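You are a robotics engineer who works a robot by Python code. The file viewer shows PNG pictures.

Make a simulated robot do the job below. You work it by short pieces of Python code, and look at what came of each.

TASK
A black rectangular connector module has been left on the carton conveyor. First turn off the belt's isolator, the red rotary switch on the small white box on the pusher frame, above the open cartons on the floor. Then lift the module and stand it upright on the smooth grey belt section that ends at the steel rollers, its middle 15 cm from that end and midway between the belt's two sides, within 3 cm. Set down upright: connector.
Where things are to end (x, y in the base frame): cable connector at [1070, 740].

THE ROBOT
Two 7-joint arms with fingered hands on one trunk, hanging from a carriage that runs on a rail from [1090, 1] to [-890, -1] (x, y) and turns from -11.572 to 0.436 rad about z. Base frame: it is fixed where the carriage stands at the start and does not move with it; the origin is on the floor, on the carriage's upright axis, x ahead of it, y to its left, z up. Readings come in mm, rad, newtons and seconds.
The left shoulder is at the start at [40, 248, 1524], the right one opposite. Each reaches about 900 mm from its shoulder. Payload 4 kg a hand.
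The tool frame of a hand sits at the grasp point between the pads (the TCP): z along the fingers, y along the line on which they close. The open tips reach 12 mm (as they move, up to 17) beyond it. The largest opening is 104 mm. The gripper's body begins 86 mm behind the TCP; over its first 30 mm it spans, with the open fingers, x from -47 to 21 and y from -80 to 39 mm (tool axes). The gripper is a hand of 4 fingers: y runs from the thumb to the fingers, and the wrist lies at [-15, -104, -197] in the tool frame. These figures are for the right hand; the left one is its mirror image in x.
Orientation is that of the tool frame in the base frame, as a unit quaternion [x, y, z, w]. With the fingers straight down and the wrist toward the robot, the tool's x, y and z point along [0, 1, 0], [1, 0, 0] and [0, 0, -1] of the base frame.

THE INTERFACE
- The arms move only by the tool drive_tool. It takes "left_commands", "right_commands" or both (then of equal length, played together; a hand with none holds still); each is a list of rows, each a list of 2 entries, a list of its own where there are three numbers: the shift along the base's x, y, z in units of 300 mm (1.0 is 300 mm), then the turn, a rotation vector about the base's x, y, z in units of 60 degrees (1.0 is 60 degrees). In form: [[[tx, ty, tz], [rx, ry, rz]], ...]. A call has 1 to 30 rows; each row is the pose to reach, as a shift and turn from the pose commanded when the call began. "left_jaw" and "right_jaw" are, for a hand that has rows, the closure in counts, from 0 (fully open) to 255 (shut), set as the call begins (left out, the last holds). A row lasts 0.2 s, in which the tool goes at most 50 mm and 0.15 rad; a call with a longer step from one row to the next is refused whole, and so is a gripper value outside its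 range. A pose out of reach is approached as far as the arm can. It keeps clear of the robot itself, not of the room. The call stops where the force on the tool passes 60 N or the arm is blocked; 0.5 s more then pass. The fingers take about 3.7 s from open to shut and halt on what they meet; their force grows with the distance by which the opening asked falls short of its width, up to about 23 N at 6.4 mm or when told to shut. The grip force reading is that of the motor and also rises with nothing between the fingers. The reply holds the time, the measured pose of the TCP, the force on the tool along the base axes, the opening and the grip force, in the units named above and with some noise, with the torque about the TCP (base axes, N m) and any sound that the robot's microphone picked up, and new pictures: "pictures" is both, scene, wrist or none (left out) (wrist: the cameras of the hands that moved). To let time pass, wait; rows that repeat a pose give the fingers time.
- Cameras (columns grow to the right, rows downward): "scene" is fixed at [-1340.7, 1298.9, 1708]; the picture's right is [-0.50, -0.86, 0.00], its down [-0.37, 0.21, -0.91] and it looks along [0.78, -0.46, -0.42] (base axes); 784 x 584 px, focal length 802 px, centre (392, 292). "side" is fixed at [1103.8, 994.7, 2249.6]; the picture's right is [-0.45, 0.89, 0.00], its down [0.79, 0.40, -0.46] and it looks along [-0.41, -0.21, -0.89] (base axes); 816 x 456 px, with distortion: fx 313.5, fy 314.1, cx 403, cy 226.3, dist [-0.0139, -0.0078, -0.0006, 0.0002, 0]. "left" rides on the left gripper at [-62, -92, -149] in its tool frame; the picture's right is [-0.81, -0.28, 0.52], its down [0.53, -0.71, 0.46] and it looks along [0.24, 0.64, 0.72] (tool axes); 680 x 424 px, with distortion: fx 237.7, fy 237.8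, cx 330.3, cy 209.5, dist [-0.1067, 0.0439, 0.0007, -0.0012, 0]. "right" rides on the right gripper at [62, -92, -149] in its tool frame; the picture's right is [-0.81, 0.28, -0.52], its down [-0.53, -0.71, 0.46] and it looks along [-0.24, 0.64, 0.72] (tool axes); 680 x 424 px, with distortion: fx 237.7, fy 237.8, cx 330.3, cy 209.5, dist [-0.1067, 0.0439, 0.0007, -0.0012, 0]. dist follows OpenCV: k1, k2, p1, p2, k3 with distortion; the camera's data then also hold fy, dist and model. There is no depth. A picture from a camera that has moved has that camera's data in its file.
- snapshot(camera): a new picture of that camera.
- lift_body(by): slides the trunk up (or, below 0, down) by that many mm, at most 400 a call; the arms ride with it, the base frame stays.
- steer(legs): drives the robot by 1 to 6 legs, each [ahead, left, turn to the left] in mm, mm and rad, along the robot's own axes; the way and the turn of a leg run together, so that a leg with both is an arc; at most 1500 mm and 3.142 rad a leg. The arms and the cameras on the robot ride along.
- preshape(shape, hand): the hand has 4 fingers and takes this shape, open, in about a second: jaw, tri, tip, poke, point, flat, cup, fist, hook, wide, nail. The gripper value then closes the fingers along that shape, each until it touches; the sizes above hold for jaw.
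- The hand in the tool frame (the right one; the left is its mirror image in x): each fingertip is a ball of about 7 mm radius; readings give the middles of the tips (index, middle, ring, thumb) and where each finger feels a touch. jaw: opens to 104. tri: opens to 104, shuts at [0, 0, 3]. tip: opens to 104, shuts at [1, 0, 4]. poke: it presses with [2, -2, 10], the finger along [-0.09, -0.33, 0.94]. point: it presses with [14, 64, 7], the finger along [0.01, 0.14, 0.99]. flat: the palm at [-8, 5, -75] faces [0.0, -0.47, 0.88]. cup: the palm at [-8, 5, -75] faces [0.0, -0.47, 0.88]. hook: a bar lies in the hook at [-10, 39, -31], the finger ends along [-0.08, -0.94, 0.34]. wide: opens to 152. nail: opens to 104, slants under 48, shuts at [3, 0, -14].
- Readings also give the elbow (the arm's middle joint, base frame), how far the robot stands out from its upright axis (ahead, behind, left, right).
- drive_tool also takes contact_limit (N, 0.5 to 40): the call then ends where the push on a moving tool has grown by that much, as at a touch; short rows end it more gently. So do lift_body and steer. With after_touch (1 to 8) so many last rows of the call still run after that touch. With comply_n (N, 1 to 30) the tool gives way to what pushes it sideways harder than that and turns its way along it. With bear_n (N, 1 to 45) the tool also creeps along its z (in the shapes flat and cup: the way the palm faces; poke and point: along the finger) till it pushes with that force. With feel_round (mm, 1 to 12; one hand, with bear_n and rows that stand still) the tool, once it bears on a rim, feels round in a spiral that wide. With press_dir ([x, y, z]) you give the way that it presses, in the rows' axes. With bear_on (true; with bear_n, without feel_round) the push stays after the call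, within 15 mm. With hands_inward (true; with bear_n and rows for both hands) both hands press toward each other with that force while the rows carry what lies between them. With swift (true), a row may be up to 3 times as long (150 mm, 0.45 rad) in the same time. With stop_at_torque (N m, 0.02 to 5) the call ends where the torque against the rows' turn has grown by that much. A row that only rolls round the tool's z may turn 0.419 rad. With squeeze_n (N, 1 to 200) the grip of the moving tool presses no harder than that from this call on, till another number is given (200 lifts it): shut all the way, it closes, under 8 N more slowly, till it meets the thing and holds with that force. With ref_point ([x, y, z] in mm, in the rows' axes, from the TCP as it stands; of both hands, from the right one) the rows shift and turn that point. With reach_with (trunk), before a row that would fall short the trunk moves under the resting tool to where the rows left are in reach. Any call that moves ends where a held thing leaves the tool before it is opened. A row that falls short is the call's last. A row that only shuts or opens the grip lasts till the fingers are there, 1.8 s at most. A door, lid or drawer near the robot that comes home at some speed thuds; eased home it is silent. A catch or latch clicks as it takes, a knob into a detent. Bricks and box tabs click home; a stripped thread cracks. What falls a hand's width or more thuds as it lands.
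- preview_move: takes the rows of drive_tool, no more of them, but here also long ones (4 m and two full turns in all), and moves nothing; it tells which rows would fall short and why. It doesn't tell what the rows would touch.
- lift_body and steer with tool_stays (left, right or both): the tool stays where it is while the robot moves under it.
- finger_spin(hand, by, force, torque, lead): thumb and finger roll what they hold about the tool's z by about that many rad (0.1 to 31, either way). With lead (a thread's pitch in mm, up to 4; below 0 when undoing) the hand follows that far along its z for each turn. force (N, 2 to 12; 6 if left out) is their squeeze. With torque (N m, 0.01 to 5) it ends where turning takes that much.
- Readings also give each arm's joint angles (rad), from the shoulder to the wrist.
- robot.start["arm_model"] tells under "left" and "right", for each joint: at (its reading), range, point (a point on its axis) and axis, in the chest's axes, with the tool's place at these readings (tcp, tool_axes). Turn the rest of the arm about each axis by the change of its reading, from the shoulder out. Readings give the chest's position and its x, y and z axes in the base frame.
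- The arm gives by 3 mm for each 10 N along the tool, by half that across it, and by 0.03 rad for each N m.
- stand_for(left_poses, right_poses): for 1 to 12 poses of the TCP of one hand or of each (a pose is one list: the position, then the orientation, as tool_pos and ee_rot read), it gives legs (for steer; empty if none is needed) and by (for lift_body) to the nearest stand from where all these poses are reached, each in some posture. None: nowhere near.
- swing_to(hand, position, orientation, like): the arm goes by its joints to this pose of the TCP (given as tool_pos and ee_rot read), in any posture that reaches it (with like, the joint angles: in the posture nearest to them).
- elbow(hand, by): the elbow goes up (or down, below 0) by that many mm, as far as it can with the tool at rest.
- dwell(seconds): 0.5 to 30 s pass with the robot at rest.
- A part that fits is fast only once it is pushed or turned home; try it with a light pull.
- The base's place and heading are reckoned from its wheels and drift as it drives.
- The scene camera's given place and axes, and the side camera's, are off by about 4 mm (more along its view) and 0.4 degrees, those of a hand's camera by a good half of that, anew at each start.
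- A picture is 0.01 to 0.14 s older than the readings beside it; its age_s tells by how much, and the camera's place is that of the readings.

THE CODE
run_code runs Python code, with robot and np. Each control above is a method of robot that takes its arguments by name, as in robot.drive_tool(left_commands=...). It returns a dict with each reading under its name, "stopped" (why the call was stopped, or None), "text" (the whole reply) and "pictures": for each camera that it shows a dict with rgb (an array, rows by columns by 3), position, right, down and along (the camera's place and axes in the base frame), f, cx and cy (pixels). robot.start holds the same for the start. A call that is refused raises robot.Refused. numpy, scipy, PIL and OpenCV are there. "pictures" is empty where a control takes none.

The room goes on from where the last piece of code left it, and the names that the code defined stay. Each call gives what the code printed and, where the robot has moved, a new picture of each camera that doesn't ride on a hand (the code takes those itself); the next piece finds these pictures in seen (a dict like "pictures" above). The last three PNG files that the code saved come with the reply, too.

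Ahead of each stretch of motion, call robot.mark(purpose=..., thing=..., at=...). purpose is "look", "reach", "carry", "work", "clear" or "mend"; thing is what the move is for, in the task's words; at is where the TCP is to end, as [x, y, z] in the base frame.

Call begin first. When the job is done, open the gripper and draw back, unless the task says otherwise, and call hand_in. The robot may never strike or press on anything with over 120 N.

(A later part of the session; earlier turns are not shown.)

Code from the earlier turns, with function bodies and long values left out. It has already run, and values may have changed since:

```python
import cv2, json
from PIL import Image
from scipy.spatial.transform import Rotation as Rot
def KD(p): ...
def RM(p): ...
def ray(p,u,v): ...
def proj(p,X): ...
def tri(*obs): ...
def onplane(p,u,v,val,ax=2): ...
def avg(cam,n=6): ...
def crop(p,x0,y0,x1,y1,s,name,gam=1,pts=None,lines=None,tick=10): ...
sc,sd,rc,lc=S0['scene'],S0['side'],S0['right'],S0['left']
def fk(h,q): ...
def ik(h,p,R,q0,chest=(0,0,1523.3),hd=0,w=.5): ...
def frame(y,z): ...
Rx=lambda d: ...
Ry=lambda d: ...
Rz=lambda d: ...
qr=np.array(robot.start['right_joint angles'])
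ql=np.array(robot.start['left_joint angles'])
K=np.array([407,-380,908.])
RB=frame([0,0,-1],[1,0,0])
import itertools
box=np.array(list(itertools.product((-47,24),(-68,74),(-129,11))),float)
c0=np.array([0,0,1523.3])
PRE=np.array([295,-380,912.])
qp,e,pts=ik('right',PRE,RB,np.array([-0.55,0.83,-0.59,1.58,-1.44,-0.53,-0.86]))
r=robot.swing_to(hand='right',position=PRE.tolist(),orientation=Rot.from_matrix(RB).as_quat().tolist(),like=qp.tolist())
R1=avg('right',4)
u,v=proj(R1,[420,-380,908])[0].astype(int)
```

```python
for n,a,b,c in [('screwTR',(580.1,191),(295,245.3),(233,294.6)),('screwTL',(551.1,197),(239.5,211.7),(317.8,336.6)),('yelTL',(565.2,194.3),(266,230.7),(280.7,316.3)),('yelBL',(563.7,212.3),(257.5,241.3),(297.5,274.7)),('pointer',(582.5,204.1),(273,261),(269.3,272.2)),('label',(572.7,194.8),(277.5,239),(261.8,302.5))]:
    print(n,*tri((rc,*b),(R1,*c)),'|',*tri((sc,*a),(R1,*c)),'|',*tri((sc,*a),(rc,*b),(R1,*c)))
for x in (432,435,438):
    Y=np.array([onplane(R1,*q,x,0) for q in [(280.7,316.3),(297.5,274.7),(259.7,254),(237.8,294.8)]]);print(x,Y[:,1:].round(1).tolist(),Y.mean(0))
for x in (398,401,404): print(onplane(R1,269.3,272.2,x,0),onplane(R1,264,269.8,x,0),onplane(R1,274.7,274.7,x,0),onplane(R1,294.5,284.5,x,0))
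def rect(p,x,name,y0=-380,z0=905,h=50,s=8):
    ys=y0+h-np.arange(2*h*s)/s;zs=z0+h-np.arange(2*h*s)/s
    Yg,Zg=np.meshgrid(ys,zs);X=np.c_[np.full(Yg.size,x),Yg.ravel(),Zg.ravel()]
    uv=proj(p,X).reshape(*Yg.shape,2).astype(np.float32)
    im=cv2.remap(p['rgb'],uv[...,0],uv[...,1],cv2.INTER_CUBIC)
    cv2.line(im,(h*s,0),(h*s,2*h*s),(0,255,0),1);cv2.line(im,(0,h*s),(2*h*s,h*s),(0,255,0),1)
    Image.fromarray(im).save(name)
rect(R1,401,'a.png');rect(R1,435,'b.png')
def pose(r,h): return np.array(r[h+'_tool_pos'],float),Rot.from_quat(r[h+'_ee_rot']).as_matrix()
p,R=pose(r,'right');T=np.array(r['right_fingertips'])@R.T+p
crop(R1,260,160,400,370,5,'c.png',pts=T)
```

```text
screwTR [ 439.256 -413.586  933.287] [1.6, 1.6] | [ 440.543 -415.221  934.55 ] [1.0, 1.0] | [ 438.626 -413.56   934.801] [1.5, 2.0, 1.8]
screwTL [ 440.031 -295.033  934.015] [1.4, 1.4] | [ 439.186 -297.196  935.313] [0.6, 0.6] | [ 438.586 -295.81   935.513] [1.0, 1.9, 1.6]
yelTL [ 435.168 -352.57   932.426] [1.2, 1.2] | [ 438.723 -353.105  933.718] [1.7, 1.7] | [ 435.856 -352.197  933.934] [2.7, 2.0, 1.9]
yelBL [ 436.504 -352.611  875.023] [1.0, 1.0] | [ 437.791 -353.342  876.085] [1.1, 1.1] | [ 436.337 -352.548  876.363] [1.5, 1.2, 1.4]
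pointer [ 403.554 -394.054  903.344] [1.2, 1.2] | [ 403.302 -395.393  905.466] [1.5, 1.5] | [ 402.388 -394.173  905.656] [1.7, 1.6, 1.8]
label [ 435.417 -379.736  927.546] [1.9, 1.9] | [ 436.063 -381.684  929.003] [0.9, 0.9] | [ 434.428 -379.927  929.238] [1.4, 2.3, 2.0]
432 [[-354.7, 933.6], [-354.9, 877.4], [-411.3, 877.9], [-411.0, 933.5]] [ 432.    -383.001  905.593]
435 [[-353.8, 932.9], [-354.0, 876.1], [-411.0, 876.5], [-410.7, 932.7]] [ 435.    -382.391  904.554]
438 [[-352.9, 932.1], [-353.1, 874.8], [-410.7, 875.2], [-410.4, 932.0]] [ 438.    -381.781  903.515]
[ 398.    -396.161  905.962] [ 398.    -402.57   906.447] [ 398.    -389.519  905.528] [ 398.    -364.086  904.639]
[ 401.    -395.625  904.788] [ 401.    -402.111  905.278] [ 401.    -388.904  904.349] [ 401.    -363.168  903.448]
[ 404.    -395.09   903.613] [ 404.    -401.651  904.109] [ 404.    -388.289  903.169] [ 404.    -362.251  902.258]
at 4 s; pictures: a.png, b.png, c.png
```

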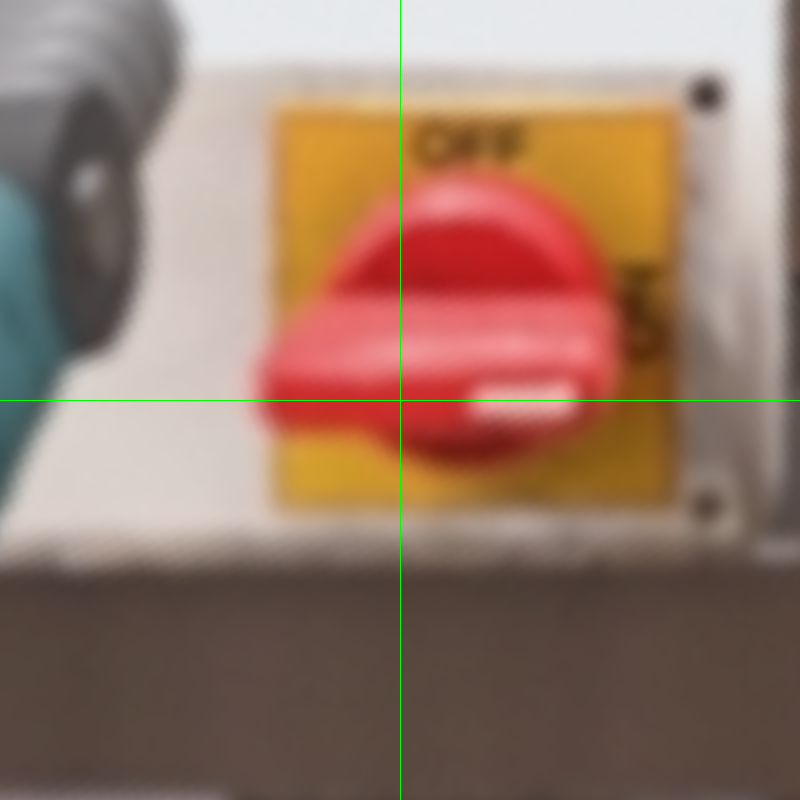

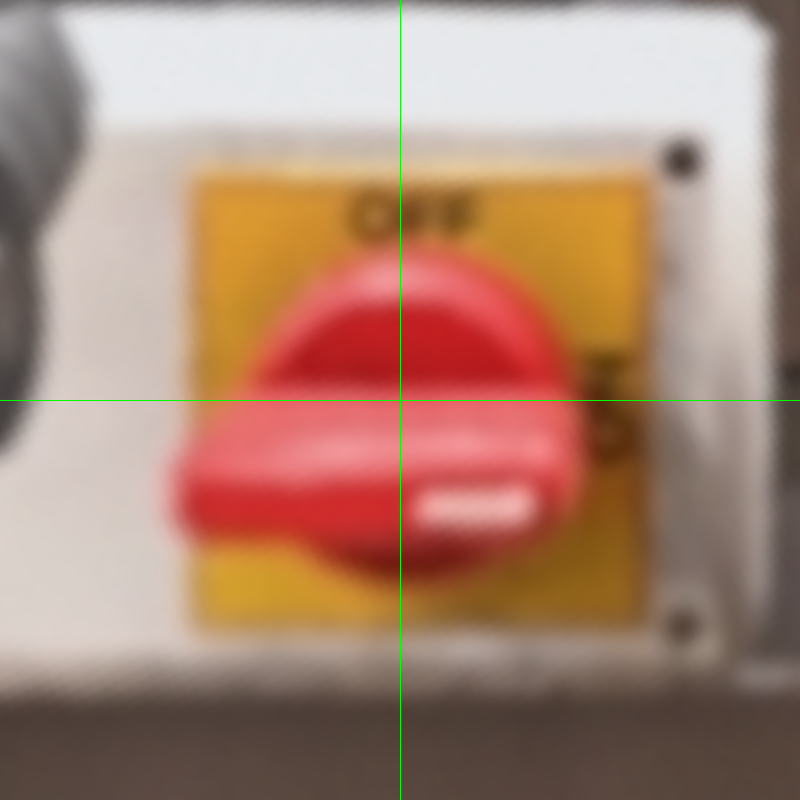

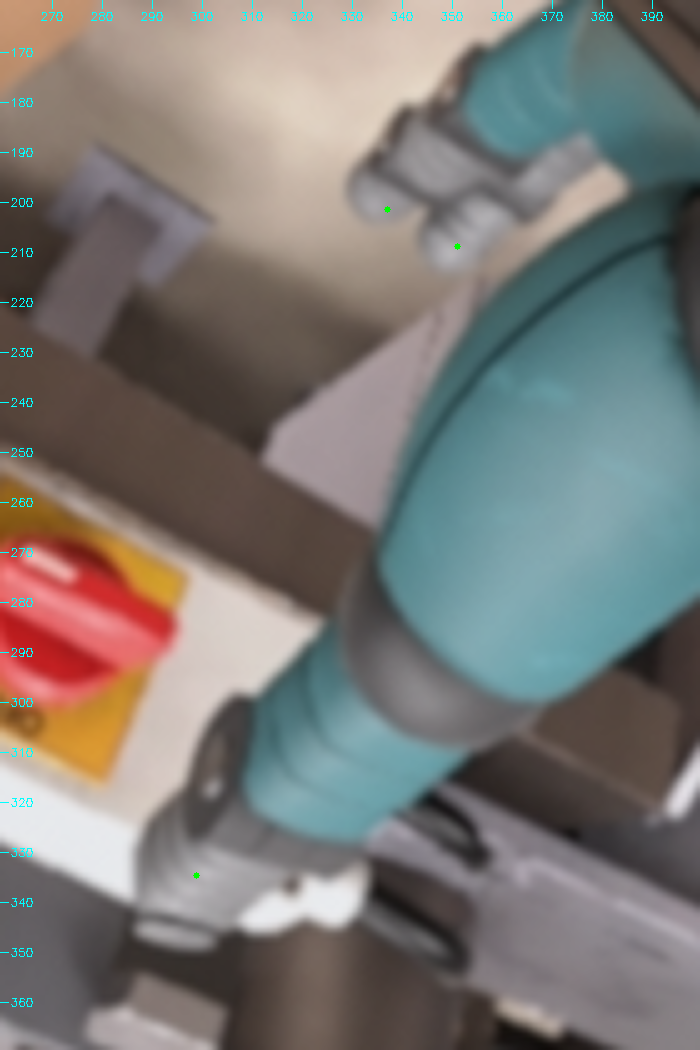

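```python
from scipy.spatial.transform import Slerp
CMD={'right':(PRE.copy(),RB.copy()),'left':(np.array([459.5,-17.3,1122.2]),frame([1,0,0],[0,0,-1]))}
def rows(h,poses):
    p0,R0=CMD[h]
    return [[((np.array(p)-p0)/300).tolist(),(Rot.from_matrix(R@R0.T).as_rotvec()/np.radians(60)).tolist()] for p,R in poses]
ease=lambda s:s*s*(3-2*s)
def line(h,p,R,n,start=None):
    p0,R0=start or CMD[h];rv=Rot.from_matrix(R@R0.T).as_rotvec()
    return [(p0+(np.array(p)-p0)*ease(s),Rot.from_rotvec(rv*ease(s)).as_matrix()@R0) for s in np.arange(1,n+1)/n]
def show(r,h):
    print('stopped:',r['stopped'],'clock',r['clock'])
    for l in r['text'].split('\n'):
        if not l.startswith(('left_' if h=='right' else 'right_','chest axes','clock')): print(l)
def go(h,poses,jaw=None,**kw):
    a={h+'_commands':rows(h,poses)}
    if jaw is not None: a[h+'_jaw']=jaw
    r=robot.drive_tool(**a,**kw)
    CMD[h]=poses[-1] if r['stopped'] is None else pose(r,h)
    show(r,h);return r
K=np.array([408,-381,905.])
r=go('right',line('right',K,RB,10),jaw=150)
R2=avg('right',3)
p,R=pose(r,'right');T=np.array(r['right_fingertips'])@R.T+p
crop(R2,230,170,400,340,6,'a.png',pts=np.r_[T,[[403,-381,905]]])
crop(avg('scene',3),530,165,650,245,9,'b.png')
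```

```text
stopped: None clock 6.5
right_tool_pos: [409.0, -381.5, 903.8]
right_ee_rot: [-0.499, 0.501, -0.5, 0.5]
right_contact_force: [0.0, 0.3, -0.1]
right_ft_torque: [0.02, -0.02, 0.01]
right_gripper_width: 42.1
right_finger_force: 0.1
right_shape: tri
right_fingertips: [[8.8, 27.7, 4.0], [-9.1, 27.6, 3.2], [-24.4, -7.3, -55.1], [-0.2, -29.7, 3.0]]
right_joint angles: [-0.279, 0.735, -0.604, 1.41, -1.23, -0.36, -1.065]
right_elbow: [-5.7, -453.1, 1273.5]
right joints allow a turn about the tool's z of: [0.0, -1.745]
trunk travel left (down, up): [-646.0, 117.0]
robot x, y, heading: [-0.7, 3.0, 0.002]
stands out: [535.0, 94.0, 360.0, 532.0]
chest position: [0.4, 1.2, 1523.2]
at 7 s; pictures: scene, side, a.png, b.png
```

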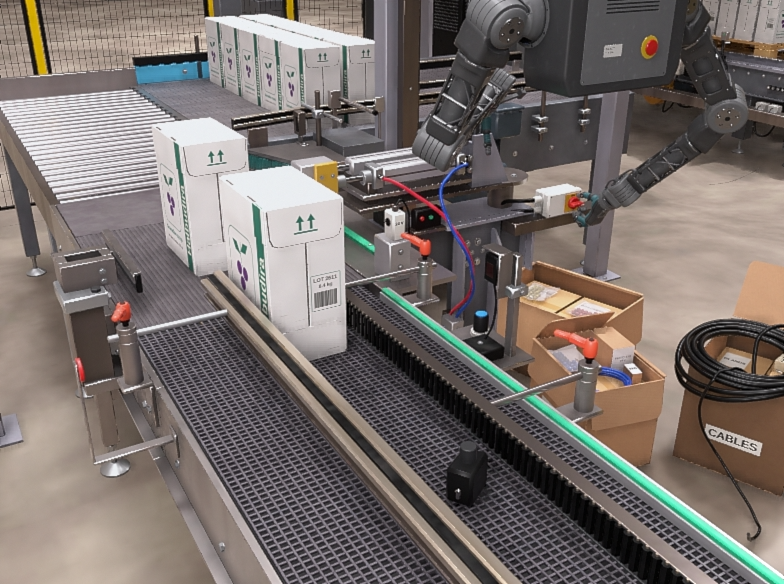

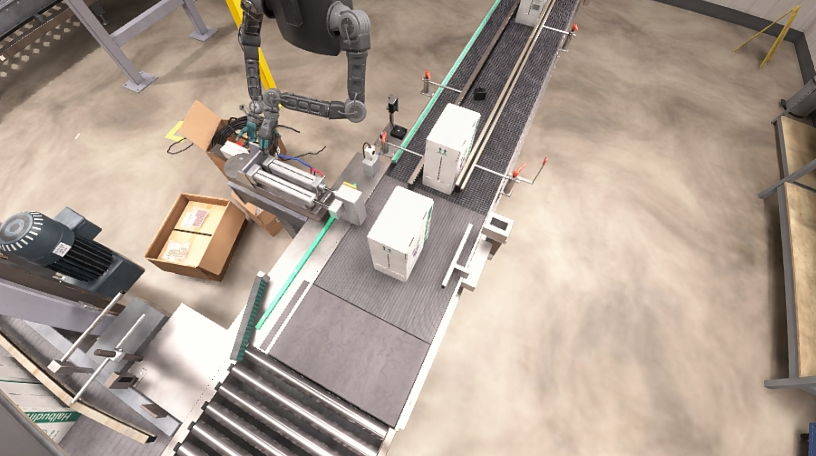

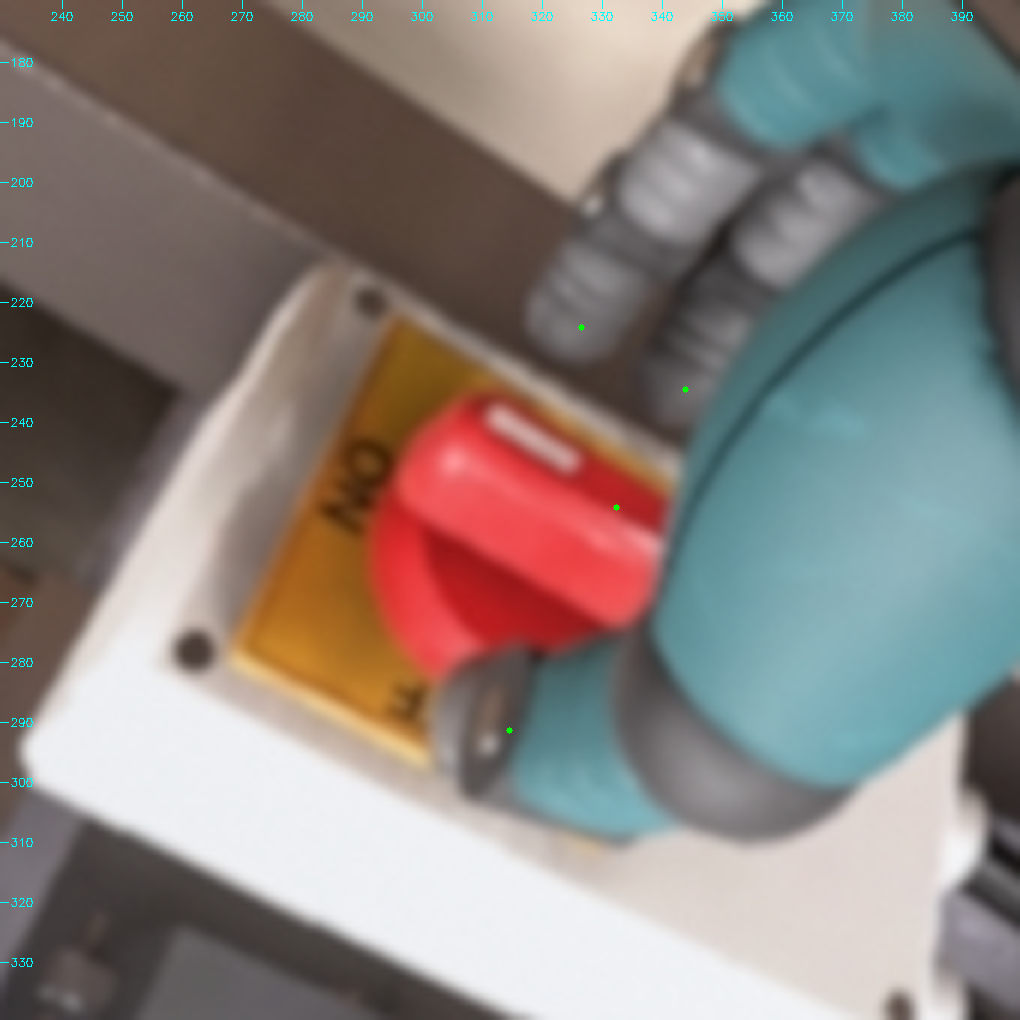

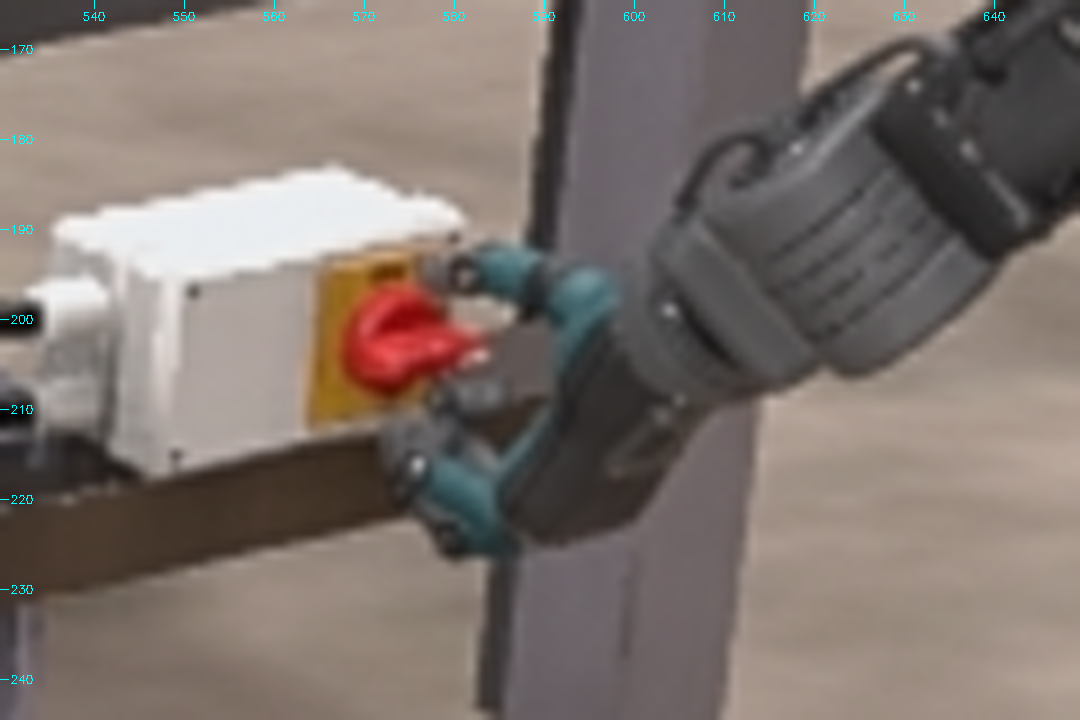

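```python
print('pointer',tri((rc,273,261),(R1,269.3,272.2),(R2,318.5,242.7)),'screw',tri((rc,295,245.3),(R1,233,294.6),(R2,262,278)))
print(onplane(R2,318.5,242.7,403,0))
r=go('right',[(K,RB)],jaw=255)
turn=line('right',K,Rx(-95)@RB,18)
print(robot.preview_move(right_commands=rows('right',turn))['text'])
R3=avg('right',3)
crop(R3,230,170,400,340,6,'a.png')
```

```text
pointer (array([ 403.644, -394.145,  902.87 ]), [1.1, 1.3, 0.5]) screw (array([ 439.545, -413.859,  932.907]), [1.8, 1.5, 0.5])
[ 403.    -394.432  902.709]
stopped: None clock 8.7
right_tool_pos: [409.7, -380.4, 902.5]
right_ee_rot: [-0.5, 0.501, -0.499, 0.5]
right_contact_force: [0.6, 2.0, -0.5]
right_mean force: [0.0, 0.11, -0.11]
right_ft_torque: [0.06, 0.01, -0.02]
right_gripper_width: 4.3
right_finger_force: 23.7
right_shape: tri
right_fingertips: [[10.8, 8.8, 4.0], [-4.9, 8.5, 3.5], [-25.0, -6.9, -59.8], [1.1, -13.0, 3.1]]
right_touch: [[9.7, 5.4, 3.2], [-4.8, 4.6, 4.9], -, [0.4, -7.2, 3.6]]
right_joint angles: [-0.279, 0.735, -0.606, 1.41, -1.223, -0.36, -1.07]
right_elbow: [-5.7, -453.1, 1273.5]
right joints allow a turn about the tool's z of: [0.0, -1.745]
trunk travel left (down, up): [-646.0, 117.0]
robot x, y, heading: [-0.7, 3.0, 0.002]
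stands out: [535.0, 94.0, 360.0, 532.0]
chest position: [0.3, 1.5, 1523.2]
every row is in reach
right fingertips at the last pose, as now bent (base frame): [[412.0, -389.0, 916.0], [412.0, -390.0, 901.0], [348.0, -376.0, 879.0], [411.0, -369.0, 905.0]]
at 9 s; pictures: scene, side, a.png
```

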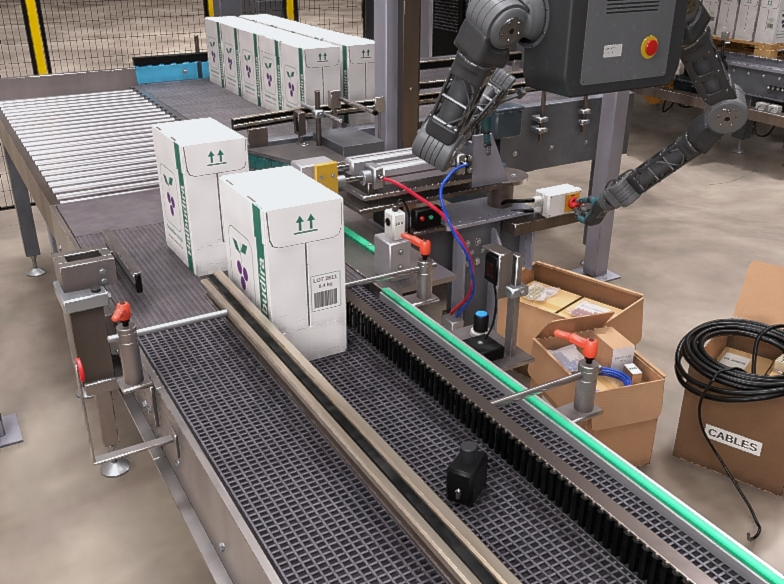

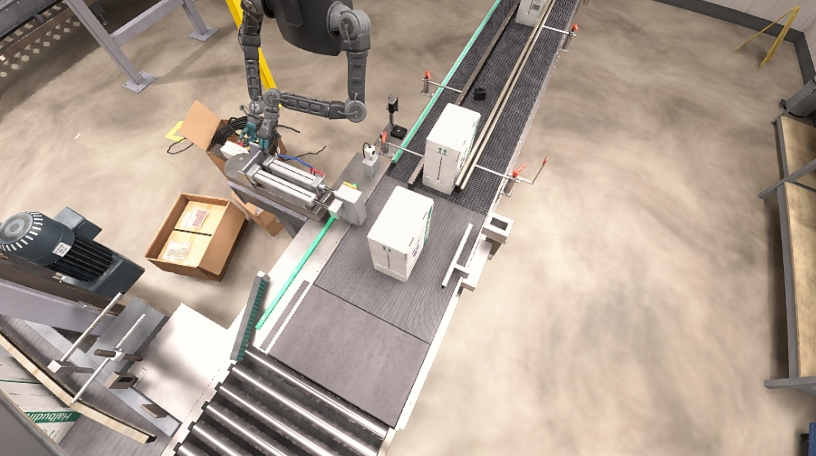

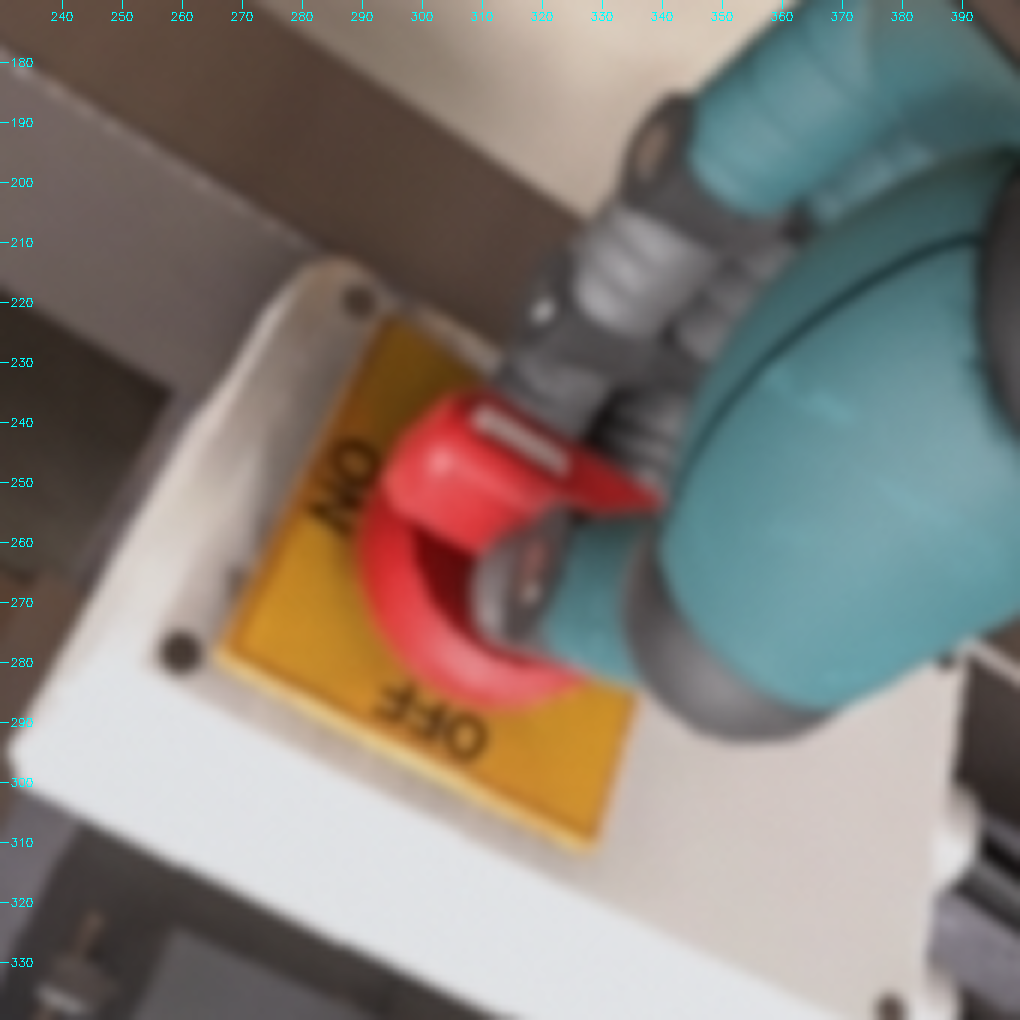

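```python
K2=np.array([408,-381.5,904.])
robot.mark(purpose="work",thing="isolator, the red rotary switch",at=K2.tolist())
r=go('right',line('right',K2,Rx(-93)@RB,18),stop_at_torque=1.2)
R4=avg('right',3)
crop(R4,230,170,400,340,6,'a.png')
rect(R4,403,'b.png')
crop(avg('scene',3),530,165,650,245,9,'c.png')
```

```text
stopped: None clock 12.8
right_tool_pos: [409.2, -381.6, 905.2]
right_ee_rot: [0.705, 0.016, 0.709, 0.019]
right_contact_force: [0.3, -2.7, 3.6]
right_ft_torque: [0.17, 0.08, -0.08]
right_gripper_width: 3.6
right_finger_force: 22.7
right_shape: tri
right_fingertips: [[10.8, 8.8, 4.0], [-6.1, 8.2, 4.2], [-25.1, -4.7, -65.1], [-0.2, -11.7, 3.5]]
right_touch: [[10.6, 4.7, 4.3], [-6.4, 4.1, 4.1], -, [-0.2, -8.0, 3.4]]
right_joint angles: [0.051, 0.291, -0.846, 0.621, -1.545, -1.368, -2.035]
right_elbow: [78.0, -317.7, 1205.8]
right joints allow a turn about the tool's z of: [1.745, 0.0]
trunk travel left (down, up): [-646.0, 117.0]
robot x, y, heading: [-0.7, 3.0, 0.002]
stands out: [536.0, 94.0, 359.0, 432.0]
chest position: [0.4, 0.9, 1523.2]
heard: click
at 13 s; pictures: scene, side, a.png, b.png, c.png
```

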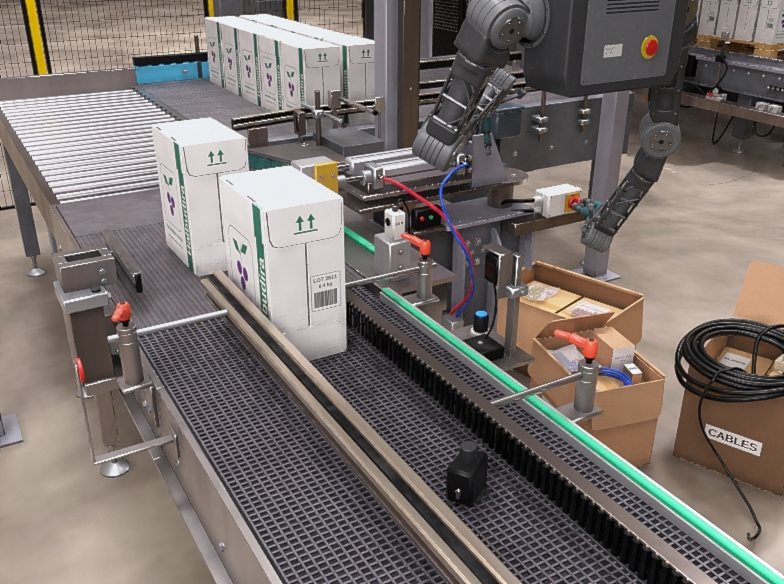

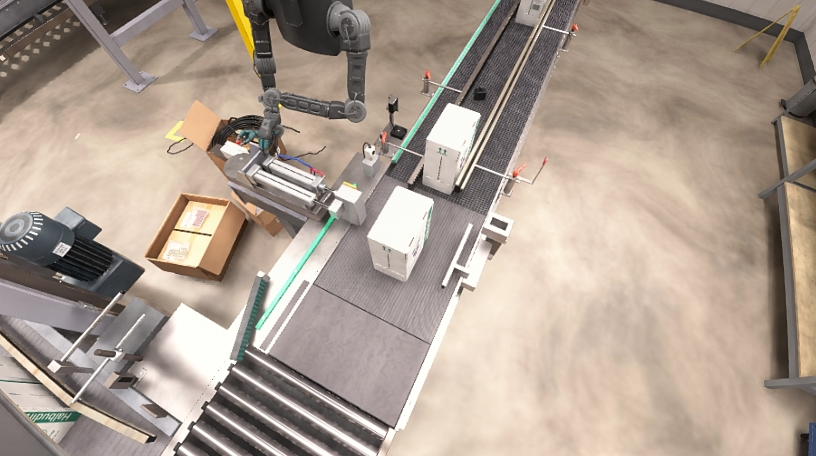

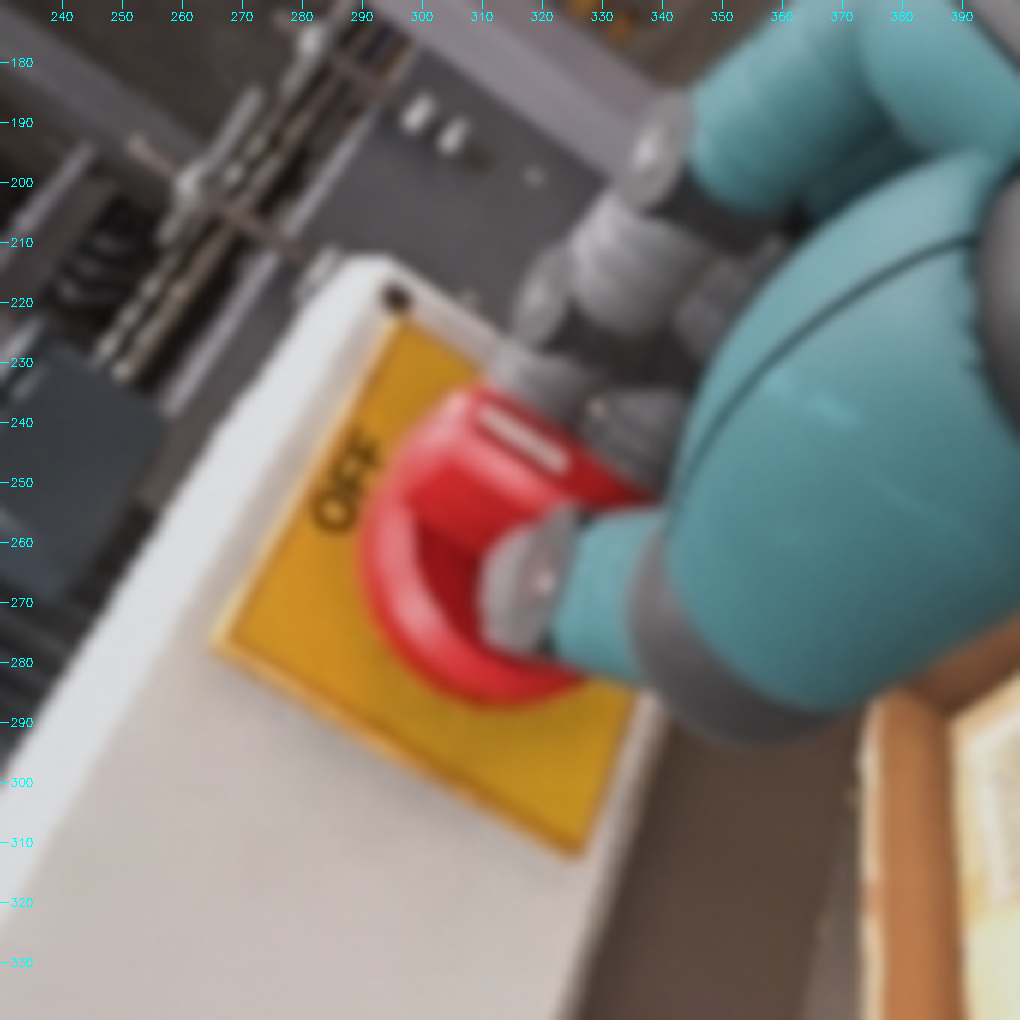

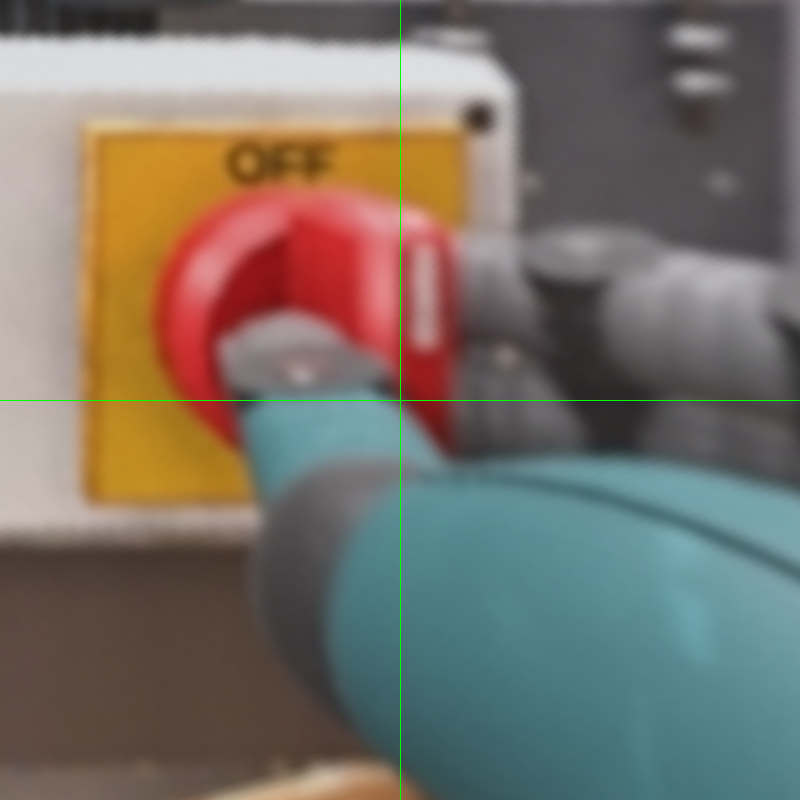

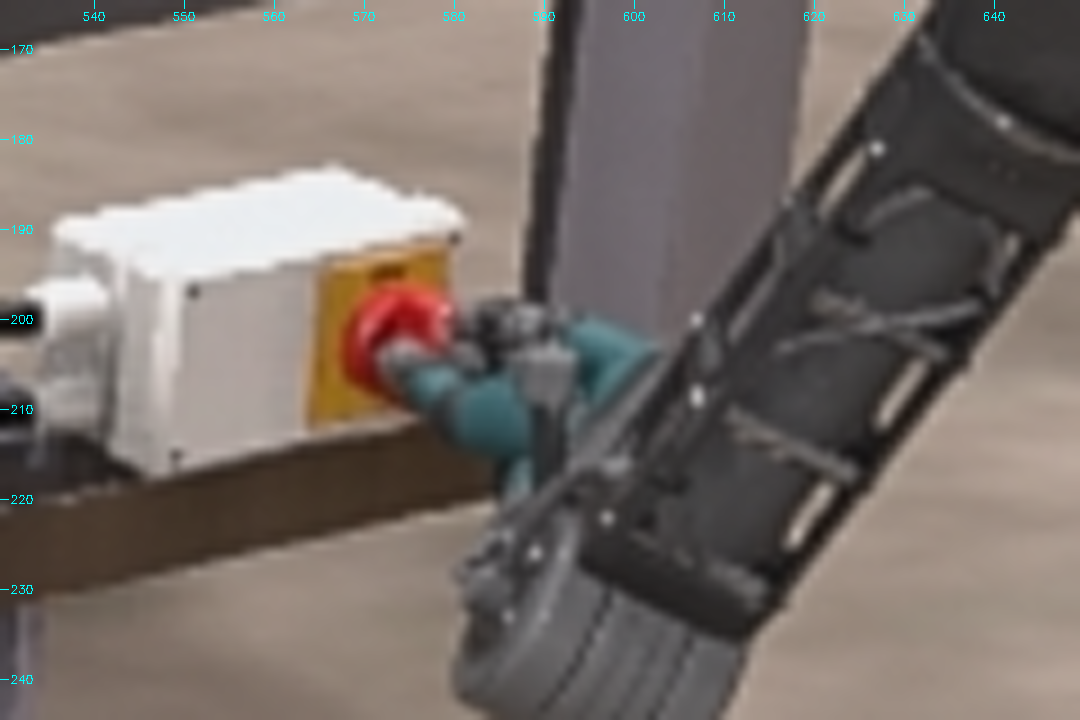

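```python
from math import comb
def curve(h,ctrl,R,n,start=None,rot=lambda s:s,prof=ease):
    p0,R0=start or CMD[h];C=np.array([p0]+list(ctrl),float);m=len(C)-1
    t=np.linspace(0,1,400);B=sum(comb(m,i)*np.outer(t**i*(1-t)**(m-i),C[i]) for i in range(m+1))
    L=np.r_[0,np.cumsum(np.linalg.norm(np.diff(B,axis=0),axis=1))];L/=L[-1]
    rv=Rot.from_matrix(R@R0.T).as_rotvec();out=[]
    for s in prof(np.arange(1,n+1)/n):
        out.append((np.array([np.interp(s,L,B[:,k]) for k in range(3)]),Rot.from_rotvec(rv*rot(s)).as_matrix()@R0))
    return out
STOW=[340,-430,1170]
ps=[CMD['right']]+curve('right',[[325,-381.5,904],[335,-405,1000],STOW],Rx(-90)@RB,12)
pv=robot.preview_move(right_commands=rows('right',ps))['text'];print(pv)
if 'every row is in reach' in pv:
    robot.mark(purpose="clear",thing="isolator, the red rotary switch",at=STOW)
    r=go('right',ps,jaw=0)
    crop(avg('scene',4),525,175,615,235,12,'a.png')
# plan left arm
RG=frame([0.82,0.57,0],[0,0,-1])
for xc in (-700,-780,-850):
    q=ql.copy();print('xc',xc)
    st=(np.array([459.5+xc,-17.3,1122.2]),CMD['left'][1])
    for tgt in ([-533,695,1060],[-533,695,937],[-533,695,1320]):
        for p,R in line('left',tgt,RG,10,start=st): q,e,pts=ik('left',p,R,q,(xc,0,1523.3))
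        st=(np.array(tgt,float),RG);print('  ',tgt,q.round(2),round(e,1),pts[3].round())
    ps=[(np.array([-533-xc,695,z]),RG) for z in (1060,937,1320,937)]
    print(robot.preview_move(left_commands=rows('left',ps))['text'])
```

```text
every row is in reach
right fingertips at the last pose, as now bent (base frame): [[344.0, -439.0, 1180.0], [344.0, -438.0, 1164.0], [275.0, -425.0, 1145.0], [343.0, -418.0, 1170.0]]
stopped: None clock 17.8
right_tool_pos: [339.4, -428.7, 1170.3]
right_ee_rot: [0.709, 0.001, 0.705, 0.001]
right_contact_force: [-0.7, 0.6, -0.1]
right_ft_torque: [0.0, -0.02, -0.01]
right_gripper_width: 97.5
right_finger_force: 0.0
right_shape: tri
right_fingertips: [[8.8, 58.1, 2.8], [-7.1, 59.0, 4.1], [-25.5, -6.7, -56.0], [0.0, -58.8, 1.8]]
right_joint angles: [-0.644, 1.107, -0.522, 2.107, -1.176, -1.559, -2.538]
right_elbow: [-35.1, -530.6, 1381.1]
right joints allow a turn about the tool's z of: [5.061, -0.698]
trunk travel left (down, up): [-645.0, 118.0]
robot x, y, heading: [-0.7, 3.0, 0.002]
stands out: [535.0, 105.0, 360.0, 614.0]
chest position: [0.3, 1.2, 1523.2]
xc -700
   [-533, 695, 1060] [ 0.71  1.94 -1.97  1.75 -1.01 -0.3   3.  ] 0.0 [-728.  561. 1584.]
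   [-533, 695, 937] [-1.15  1.32 -0.06  1.39 -1.12 -0.3   3.  ] 1.4 [-724.  562. 1461.]
   [-533, 695, 1320] [ 0.8   2.57 -1.52  2.04 -1.    0.34  3.  ] 7.2 [-843.  451. 1702.]
every row is in reach
left fingertips at the last pose, as now bent (base frame): [[218.0, 722.0, 934.0], [209.0, 737.0, 933.0], [200.0, 751.0, 937.0], [118.0, 661.0, 935.0]]
xc -780
   [-533, 695, 1060] [ 0.1   1.84 -1.35  1.7  -0.72 -0.31  2.91] 0.0 [-739.  569. 1583.]
   [-533, 695, 937] [ 0.09  1.47 -1.36  1.34 -0.86 -0.32  2.98] 0.0 [-728.  568. 1463.]
   [-533, 695, 1320] [ 0.41  2.49 -1.29  2.01 -0.72  0.16  2.99] 0.0 [-828.  469. 1746.]
every row is in reach
left fingertips at the last pose, as now bent (base frame): [[298.0, 722.0, 934.0], [289.0, 737.0, 933.0], [280.0, 751.0, 937.0], [198.0, 661.0, 935.0]]
xc -850
   [-533, 695, 1060] [-0.06  1.77 -1.02  1.61 -0.17 -0.23  2.37] 0.0 [-792.  572. 1560.]
   [-533, 695, 937] [-0.04  1.37 -0.98  1.24 -0.25 -0.19  2.22] 0.0 [-796.  561. 1432.]
   [-533, 695, 1320] [ 0.07  2.47 -1.06  1.92  0.    0.11  2.5 ] 0.0 [-811.  471. 1761.]
every row is in reach
left fingertips at the last pose, as now bent (base frame): [[368.0, 722.0, 934.0], [359.0, 737.0, 933.0], [350.0, 751.0, 937.0], [268.0, 661.0, 935.0]]
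at 24 s; pictures: scene, side, a.png
```

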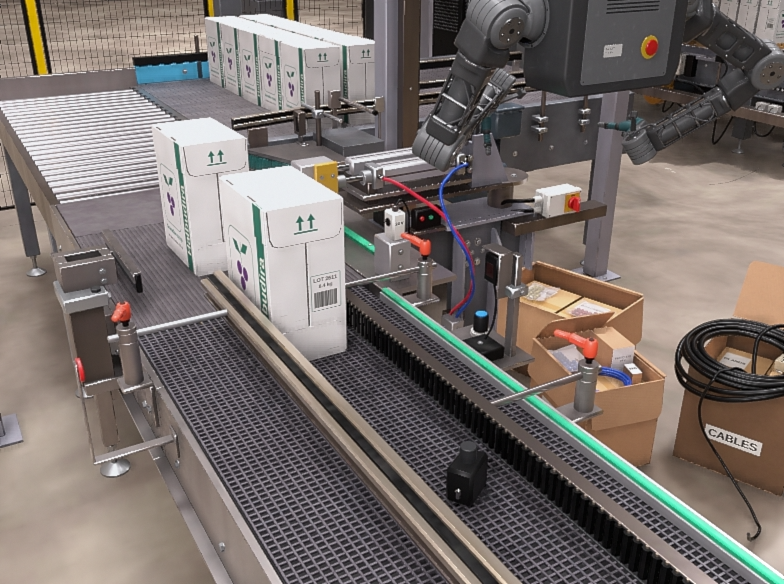

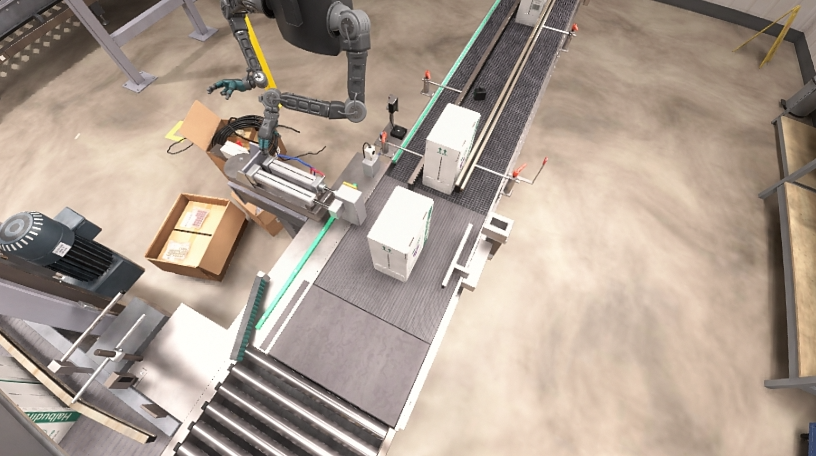

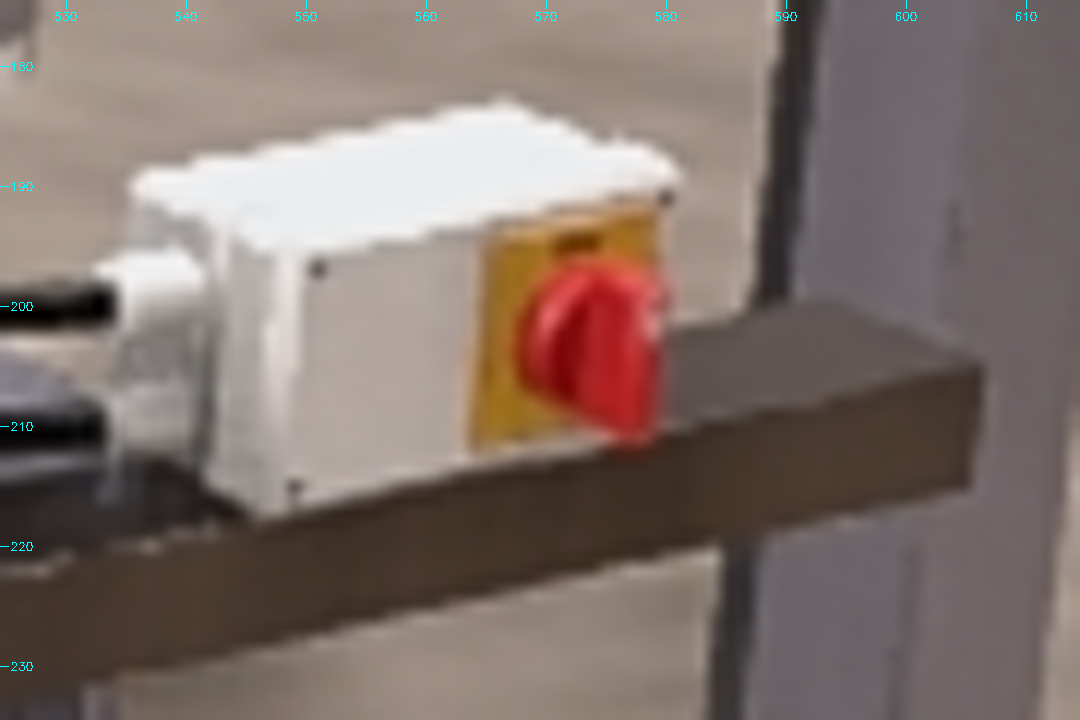

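```python
for xc in (-800,-850):
  for seed in ([0.3,0.9,0.3,1.6,1.5,-0.8,0],[0.1,1.2,-0.2,1.6,1.0,-0.6,0.6],[0.5,0.6,0.7,1.6,1.8,-0.9,-0.3]):
    q=np.array(seed);ch=(xc,0,1523.3)
    q,e,pts=ik('left',[-533,695,1080],RG,q,ch);print(xc,q.round(2),round(e,1),pts[3].round());q1=q.copy()
    st=(np.array([-533,695,1080.]),RG)
    for tgt in ([-533,695,937],[-533,695,1320],[-533,738,937]):
        for p,R in line('left',tgt,RG,10,start=st): q,e,pts=ik('left',p,R,q,ch)
        st=(np.array(tgt,float),RG);print('     ',tgt,q.round(2),round(e,1),pts[3].round())
    print('   swing',[ (fk('left',ql+(q1-ql)*s)[0]+ch).round().tolist() for s in np.linspace(0,1,7)])
```

```text
-800 [-0.64  0.52  0.85  1.72  0.79 -0.94  0.  ] 0.0 [-904.  430. 1294.]
      [-533, 695, 937] [-0.46  0.49  0.64  1.31  0.8  -0.62 -0.18] 0.0 [-861.  417. 1263.]
      [-533, 695, 1320] [-0.7   0.74  1.28  1.99  1.   -1.47  0.14] 0.0 [-895.  489. 1350.]
      [-533, 738, 937] [-0.37  0.56  0.67  1.13  0.93 -0.63 -0.36] 0.0 [-833.  436. 1267.]
   swing [[-340.0, -18.0, 1122.0], [-328.0, 63.0, 1077.0], [-332.0, 166.0, 1033.0], [-357.0, 288.0, 1000.0], [-403.0, 423.0, 991.0], [-464.0, 563.0, 1015.0], [-533.0, 695.0, 1080.0]]
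-800 [ 1.04  1.9  -1.96  1.72  0.3  -0.22  1.63] 0.0 [-832.  565. 1552.]
      [-533, 695, 937] [ 0.66  1.45 -1.95  1.31 -0.81 -0.33  3.  ] 0.0 [-727.  567. 1463.]
      [-533, 695, 1320] [ 0.24  2.5  -1.21  1.99 -0.08  0.12  2.45] 0.0 [-806.  466. 1761.]
      [-533, 738, 937] [-0.45  1.31 -0.53  1.13 -0.98 -0.07  2.85] 0.0 [-779.  558. 1424.]
   swing [[-340.0, -18.0, 1122.0], [-312.0, 64.0, 1069.0], [-298.0, 180.0, 1028.0], [-307.0, 322.0, 1009.0], [-349.0, 470.0, 1016.0], [-426.0, 602.0, 1044.0], [-533.0, 695.0, 1080.0]]
-800 [-0.43  0.37  0.95  1.72  0.68 -1.09 -0.19] 0.0 [-867.  390. 1250.]
      [-533, 695, 937] [-0.32  0.34  0.82  1.31  0.71 -0.75 -0.39] 0.0 [-833.  379. 1234.]
      [-533, 695, 1320] [-0.43  0.67  1.23  1.99  0.86 -1.63  0.02] 0.0 [-849.  474. 1305.]
      [-533, 738, 937] [-0.24  0.44  0.85  1.13  0.8  -0.74 -0.52] 0.0 [-808.  408. 1243.]
   swing [[-340.0, -18.0, 1122.0], [-311.0, 63.0, 1097.0], [-301.0, 167.0, 1067.0], [-316.0, 290.0, 1040.0], [-361.0, 425.0, 1026.0], [-435.0, 564.0, 1036.0], [-533.0, 695.0, 1080.0]]
-850 [-0.54  0.62  0.74  1.65  0.73 -0.94  0.1 ] 0.0 [-921.  453. 1295.]
      [-533, 695, 937] [-0.35  0.56  0.52  1.24  0.73 -0.62 -0.06] 0.0 [-877.  435. 1264.]
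      [-533, 695, 1320] [-0.57  0.84  1.14  1.92  0.93 -1.47  0.2 ] 0.0 [-906.  508. 1352.]
      [-533, 738, 937] [-0.25  0.62  0.55  1.04  0.87 -0.61 -0.27] 0.0 [-847.  450. 1270.]
   swing [[-390.0, -18.0, 1122.0], [-374.0, 69.0, 1074.0], [-375.0, 176.0, 1030.0], [-394.0, 298.0, 1000.0], [-431.0, 431.0, 994.0], [-479.0, 567.0, 1018.0], [-533.0, 695.0, 1080.0]]
-850 [ 0.53  1.78 -1.49  1.65  0.29 -0.23  1.79] 0.0 [-827.  572. 1558.]
      [-533, 695, 937] [ 0.47  1.39 -1.61  1.24 -0.52 -0.23  2.64] 0.0 [-771.  562. 1445.]
      [-533, 695, 1320] [ 0.01  2.5  -1.06  1.92  0.48  0.12  2.05] 0.0 [-797.  464. 1767.]
      [-533, 738, 937] [ 0.04  1.32 -1.02  1.04 -0.53 -0.05  2.48] 0.0 [-790.  556. 1417.]
   swing [[-390.0, -18.0, 1122.0], [-373.0, 69.0, 1054.0], [-369.0, 179.0, 1002.0], [-383.0, 308.0, 975.0], [-415.0, 444.0, 977.0], [-466.0, 577.0, 1013.0], [-533.0, 695.0, 1080.0]]
-850 [-0.35  0.45  0.84  1.65  0.62 -1.08 -0.1 ] 0.0 [-887.  410. 1251.]
      [-533, 695, 937] [-0.23  0.41  0.71  1.24  0.64 -0.73 -0.28] 0.0 [-853.  397. 1236.]
      [-533, 695, 1320] [-0.31  0.74  1.08  1.92  0.78 -1.62  0.07] 0.0 [-863.  488. 1309.]
      [-533, 738, 937] [-0.14  0.5   0.74  1.04  0.74 -0.71 -0.42] 0.0 [-827.  423. 1249.]
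   swing [[-390.0, -18.0, 1122.0], [-357.0, 67.0, 1095.0], [-344.0, 173.0, 1065.0], [-353.0, 296.0, 1040.0], [-389.0, 429.0, 1029.0], [-450.0, 565.0, 1040.0], [-533.0, 695.0, 1080.0]]
at 24 s; pictures: none, as the robot has not moved
```

```python
def dik(h,poses,q,ch):
    q=q.copy();out=[]
    for p,R in poses:
        for it in range(40):
            a,b,pts,ax=fk(h,q);e=np.r_[p-np.array(ch)-a,300*Rot.from_matrix(R@b.T).as_rotvec()]
            J=np.r_[np.cross(ax,a-pts).T,300*ax.T];q+=.4*J.T@np.linalg.solve(J@J.T+25*np.eye(6),e)
        out.append((q.copy(),pts[3]+ch,np.linalg.norm(e)))
    return out
xc=-800
ps=curve('left',[[-380,330,1150],[-520,660,1160],[-533,695,1060]],RG,26,start=(np.array([459.5+xc,-17.3,1122.2]),CMD['left'][1]))
for (p,R),(q,el,e) in list(zip(ps,dik('left',ps,ql,(xc,0,1523.3))))[1::3]: print(p.round(),q.round(2),el.round(),round(e,1))
robot.mark(purpose="reach",thing="black connector module",at=[-533,695,937])
r=robot.steer(legs=[[-800,0,0]]);print(r['text'])
```

```text
[-342.   -5. 1123.] [ 0.39  0.24 -0.96  1.9  -0.08 -1.56  0.99] [-623.  302. 1232.] 0.0
[-350.   56. 1128.] [ 0.32  0.39 -0.88  2.04 -0.04 -1.57  0.99] [-644.  349. 1236.] 0.0
[-367.  152. 1134.] [ 0.18  0.63 -0.73  2.21  0.05 -1.52  1.02] [-687.  424. 1258.] 0.0
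[-394.  271. 1140.] [-0.08  0.99 -0.44  2.34  0.23 -1.35  1.13] [-748.  512. 1332.] 0.0
[-429.  398. 1141.] [-0.92  1.26  0.35  2.34  0.37 -1.02  1.26] [-814.  560. 1446.] 0.0
[-467.  518. 1134.] [-1.18  0.99  0.72  2.2   0.56 -0.83  0.91] [-901.  530. 1440.] 0.0
[-503.  618. 1116.] [-1.27  0.94  0.83  1.98  0.75 -0.65  0.72] [-920.  523. 1453.] 0.0
[-527.  680. 1083.] [-1.28  0.98  0.78  1.77  0.85 -0.49  0.65] [-910.  530. 1455.] 0.0
[-533.  695. 1060.] [-1.23  1.    0.69  1.68  0.84 -0.44  0.66] [-901.  533. 1448.] 0.0
clock: 28.9
left_tool_pos: [-339.7, -9.8, 1122.3]
left_ee_rot: [0.7, 0.714, 0.001, 0.0]
left_contact_force: [-0.2, 0.2, 0.1]
left_ft_torque: [0.04, -0.01, -0.04]
left_gripper_width: 103.6
left_finger_force: 0.1
left_shape: jaw
left_fingertips: [[-5.7, 57.8, 2.6], [11.4, 59.1, 4.5], [28.1, 60.6, 0.4], [-0.1, -59.3, 2.6]]
left_joint angles: [0.398, 0.211, -0.974, 1.869, -0.089, -1.557, 0.988]
left_elbow: [-625.0, 293.8, 1230.9]
right_tool_pos: [-450.4, -422.2, 1170.4]
right_ee_rot: [0.708, 0.008, 0.706, -0.005]
right_contact_force: [-0.2, -0.2, -0.1]
right_ft_torque: [0.0, -0.01, 0.05]
right_gripper_width: 97.5
right_finger_force: 0.0
right_shape: tri
right_fingertips: [[8.8, 58.1, 2.8], [-7.1, 59.0, 4.1], [-25.5, -6.7, -56.0], [0.0, -58.8, 1.8]]
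right_joint angles: [-0.642, 1.105, -0.524, 2.105, -1.18, -1.56, -2.538]
right_elbow: [-823.8, -531.0, 1380.3]
trunk travel left (down, up): [-645.0, 118.0]
robot x, y, heading: [-800.8, 2.2, 0.017]
stands out: [535.0, 105.0, 360.0, 614.0]
chest position: [-799.1, -0.4, 1522.7]
chest axes: [[0.9998, 0.0188, 0.0001], [-0.0188, 0.9998, -0.0003], [-0.0001, 0.0003, 1.0]]
at 29 s; pictures: scene, side
```

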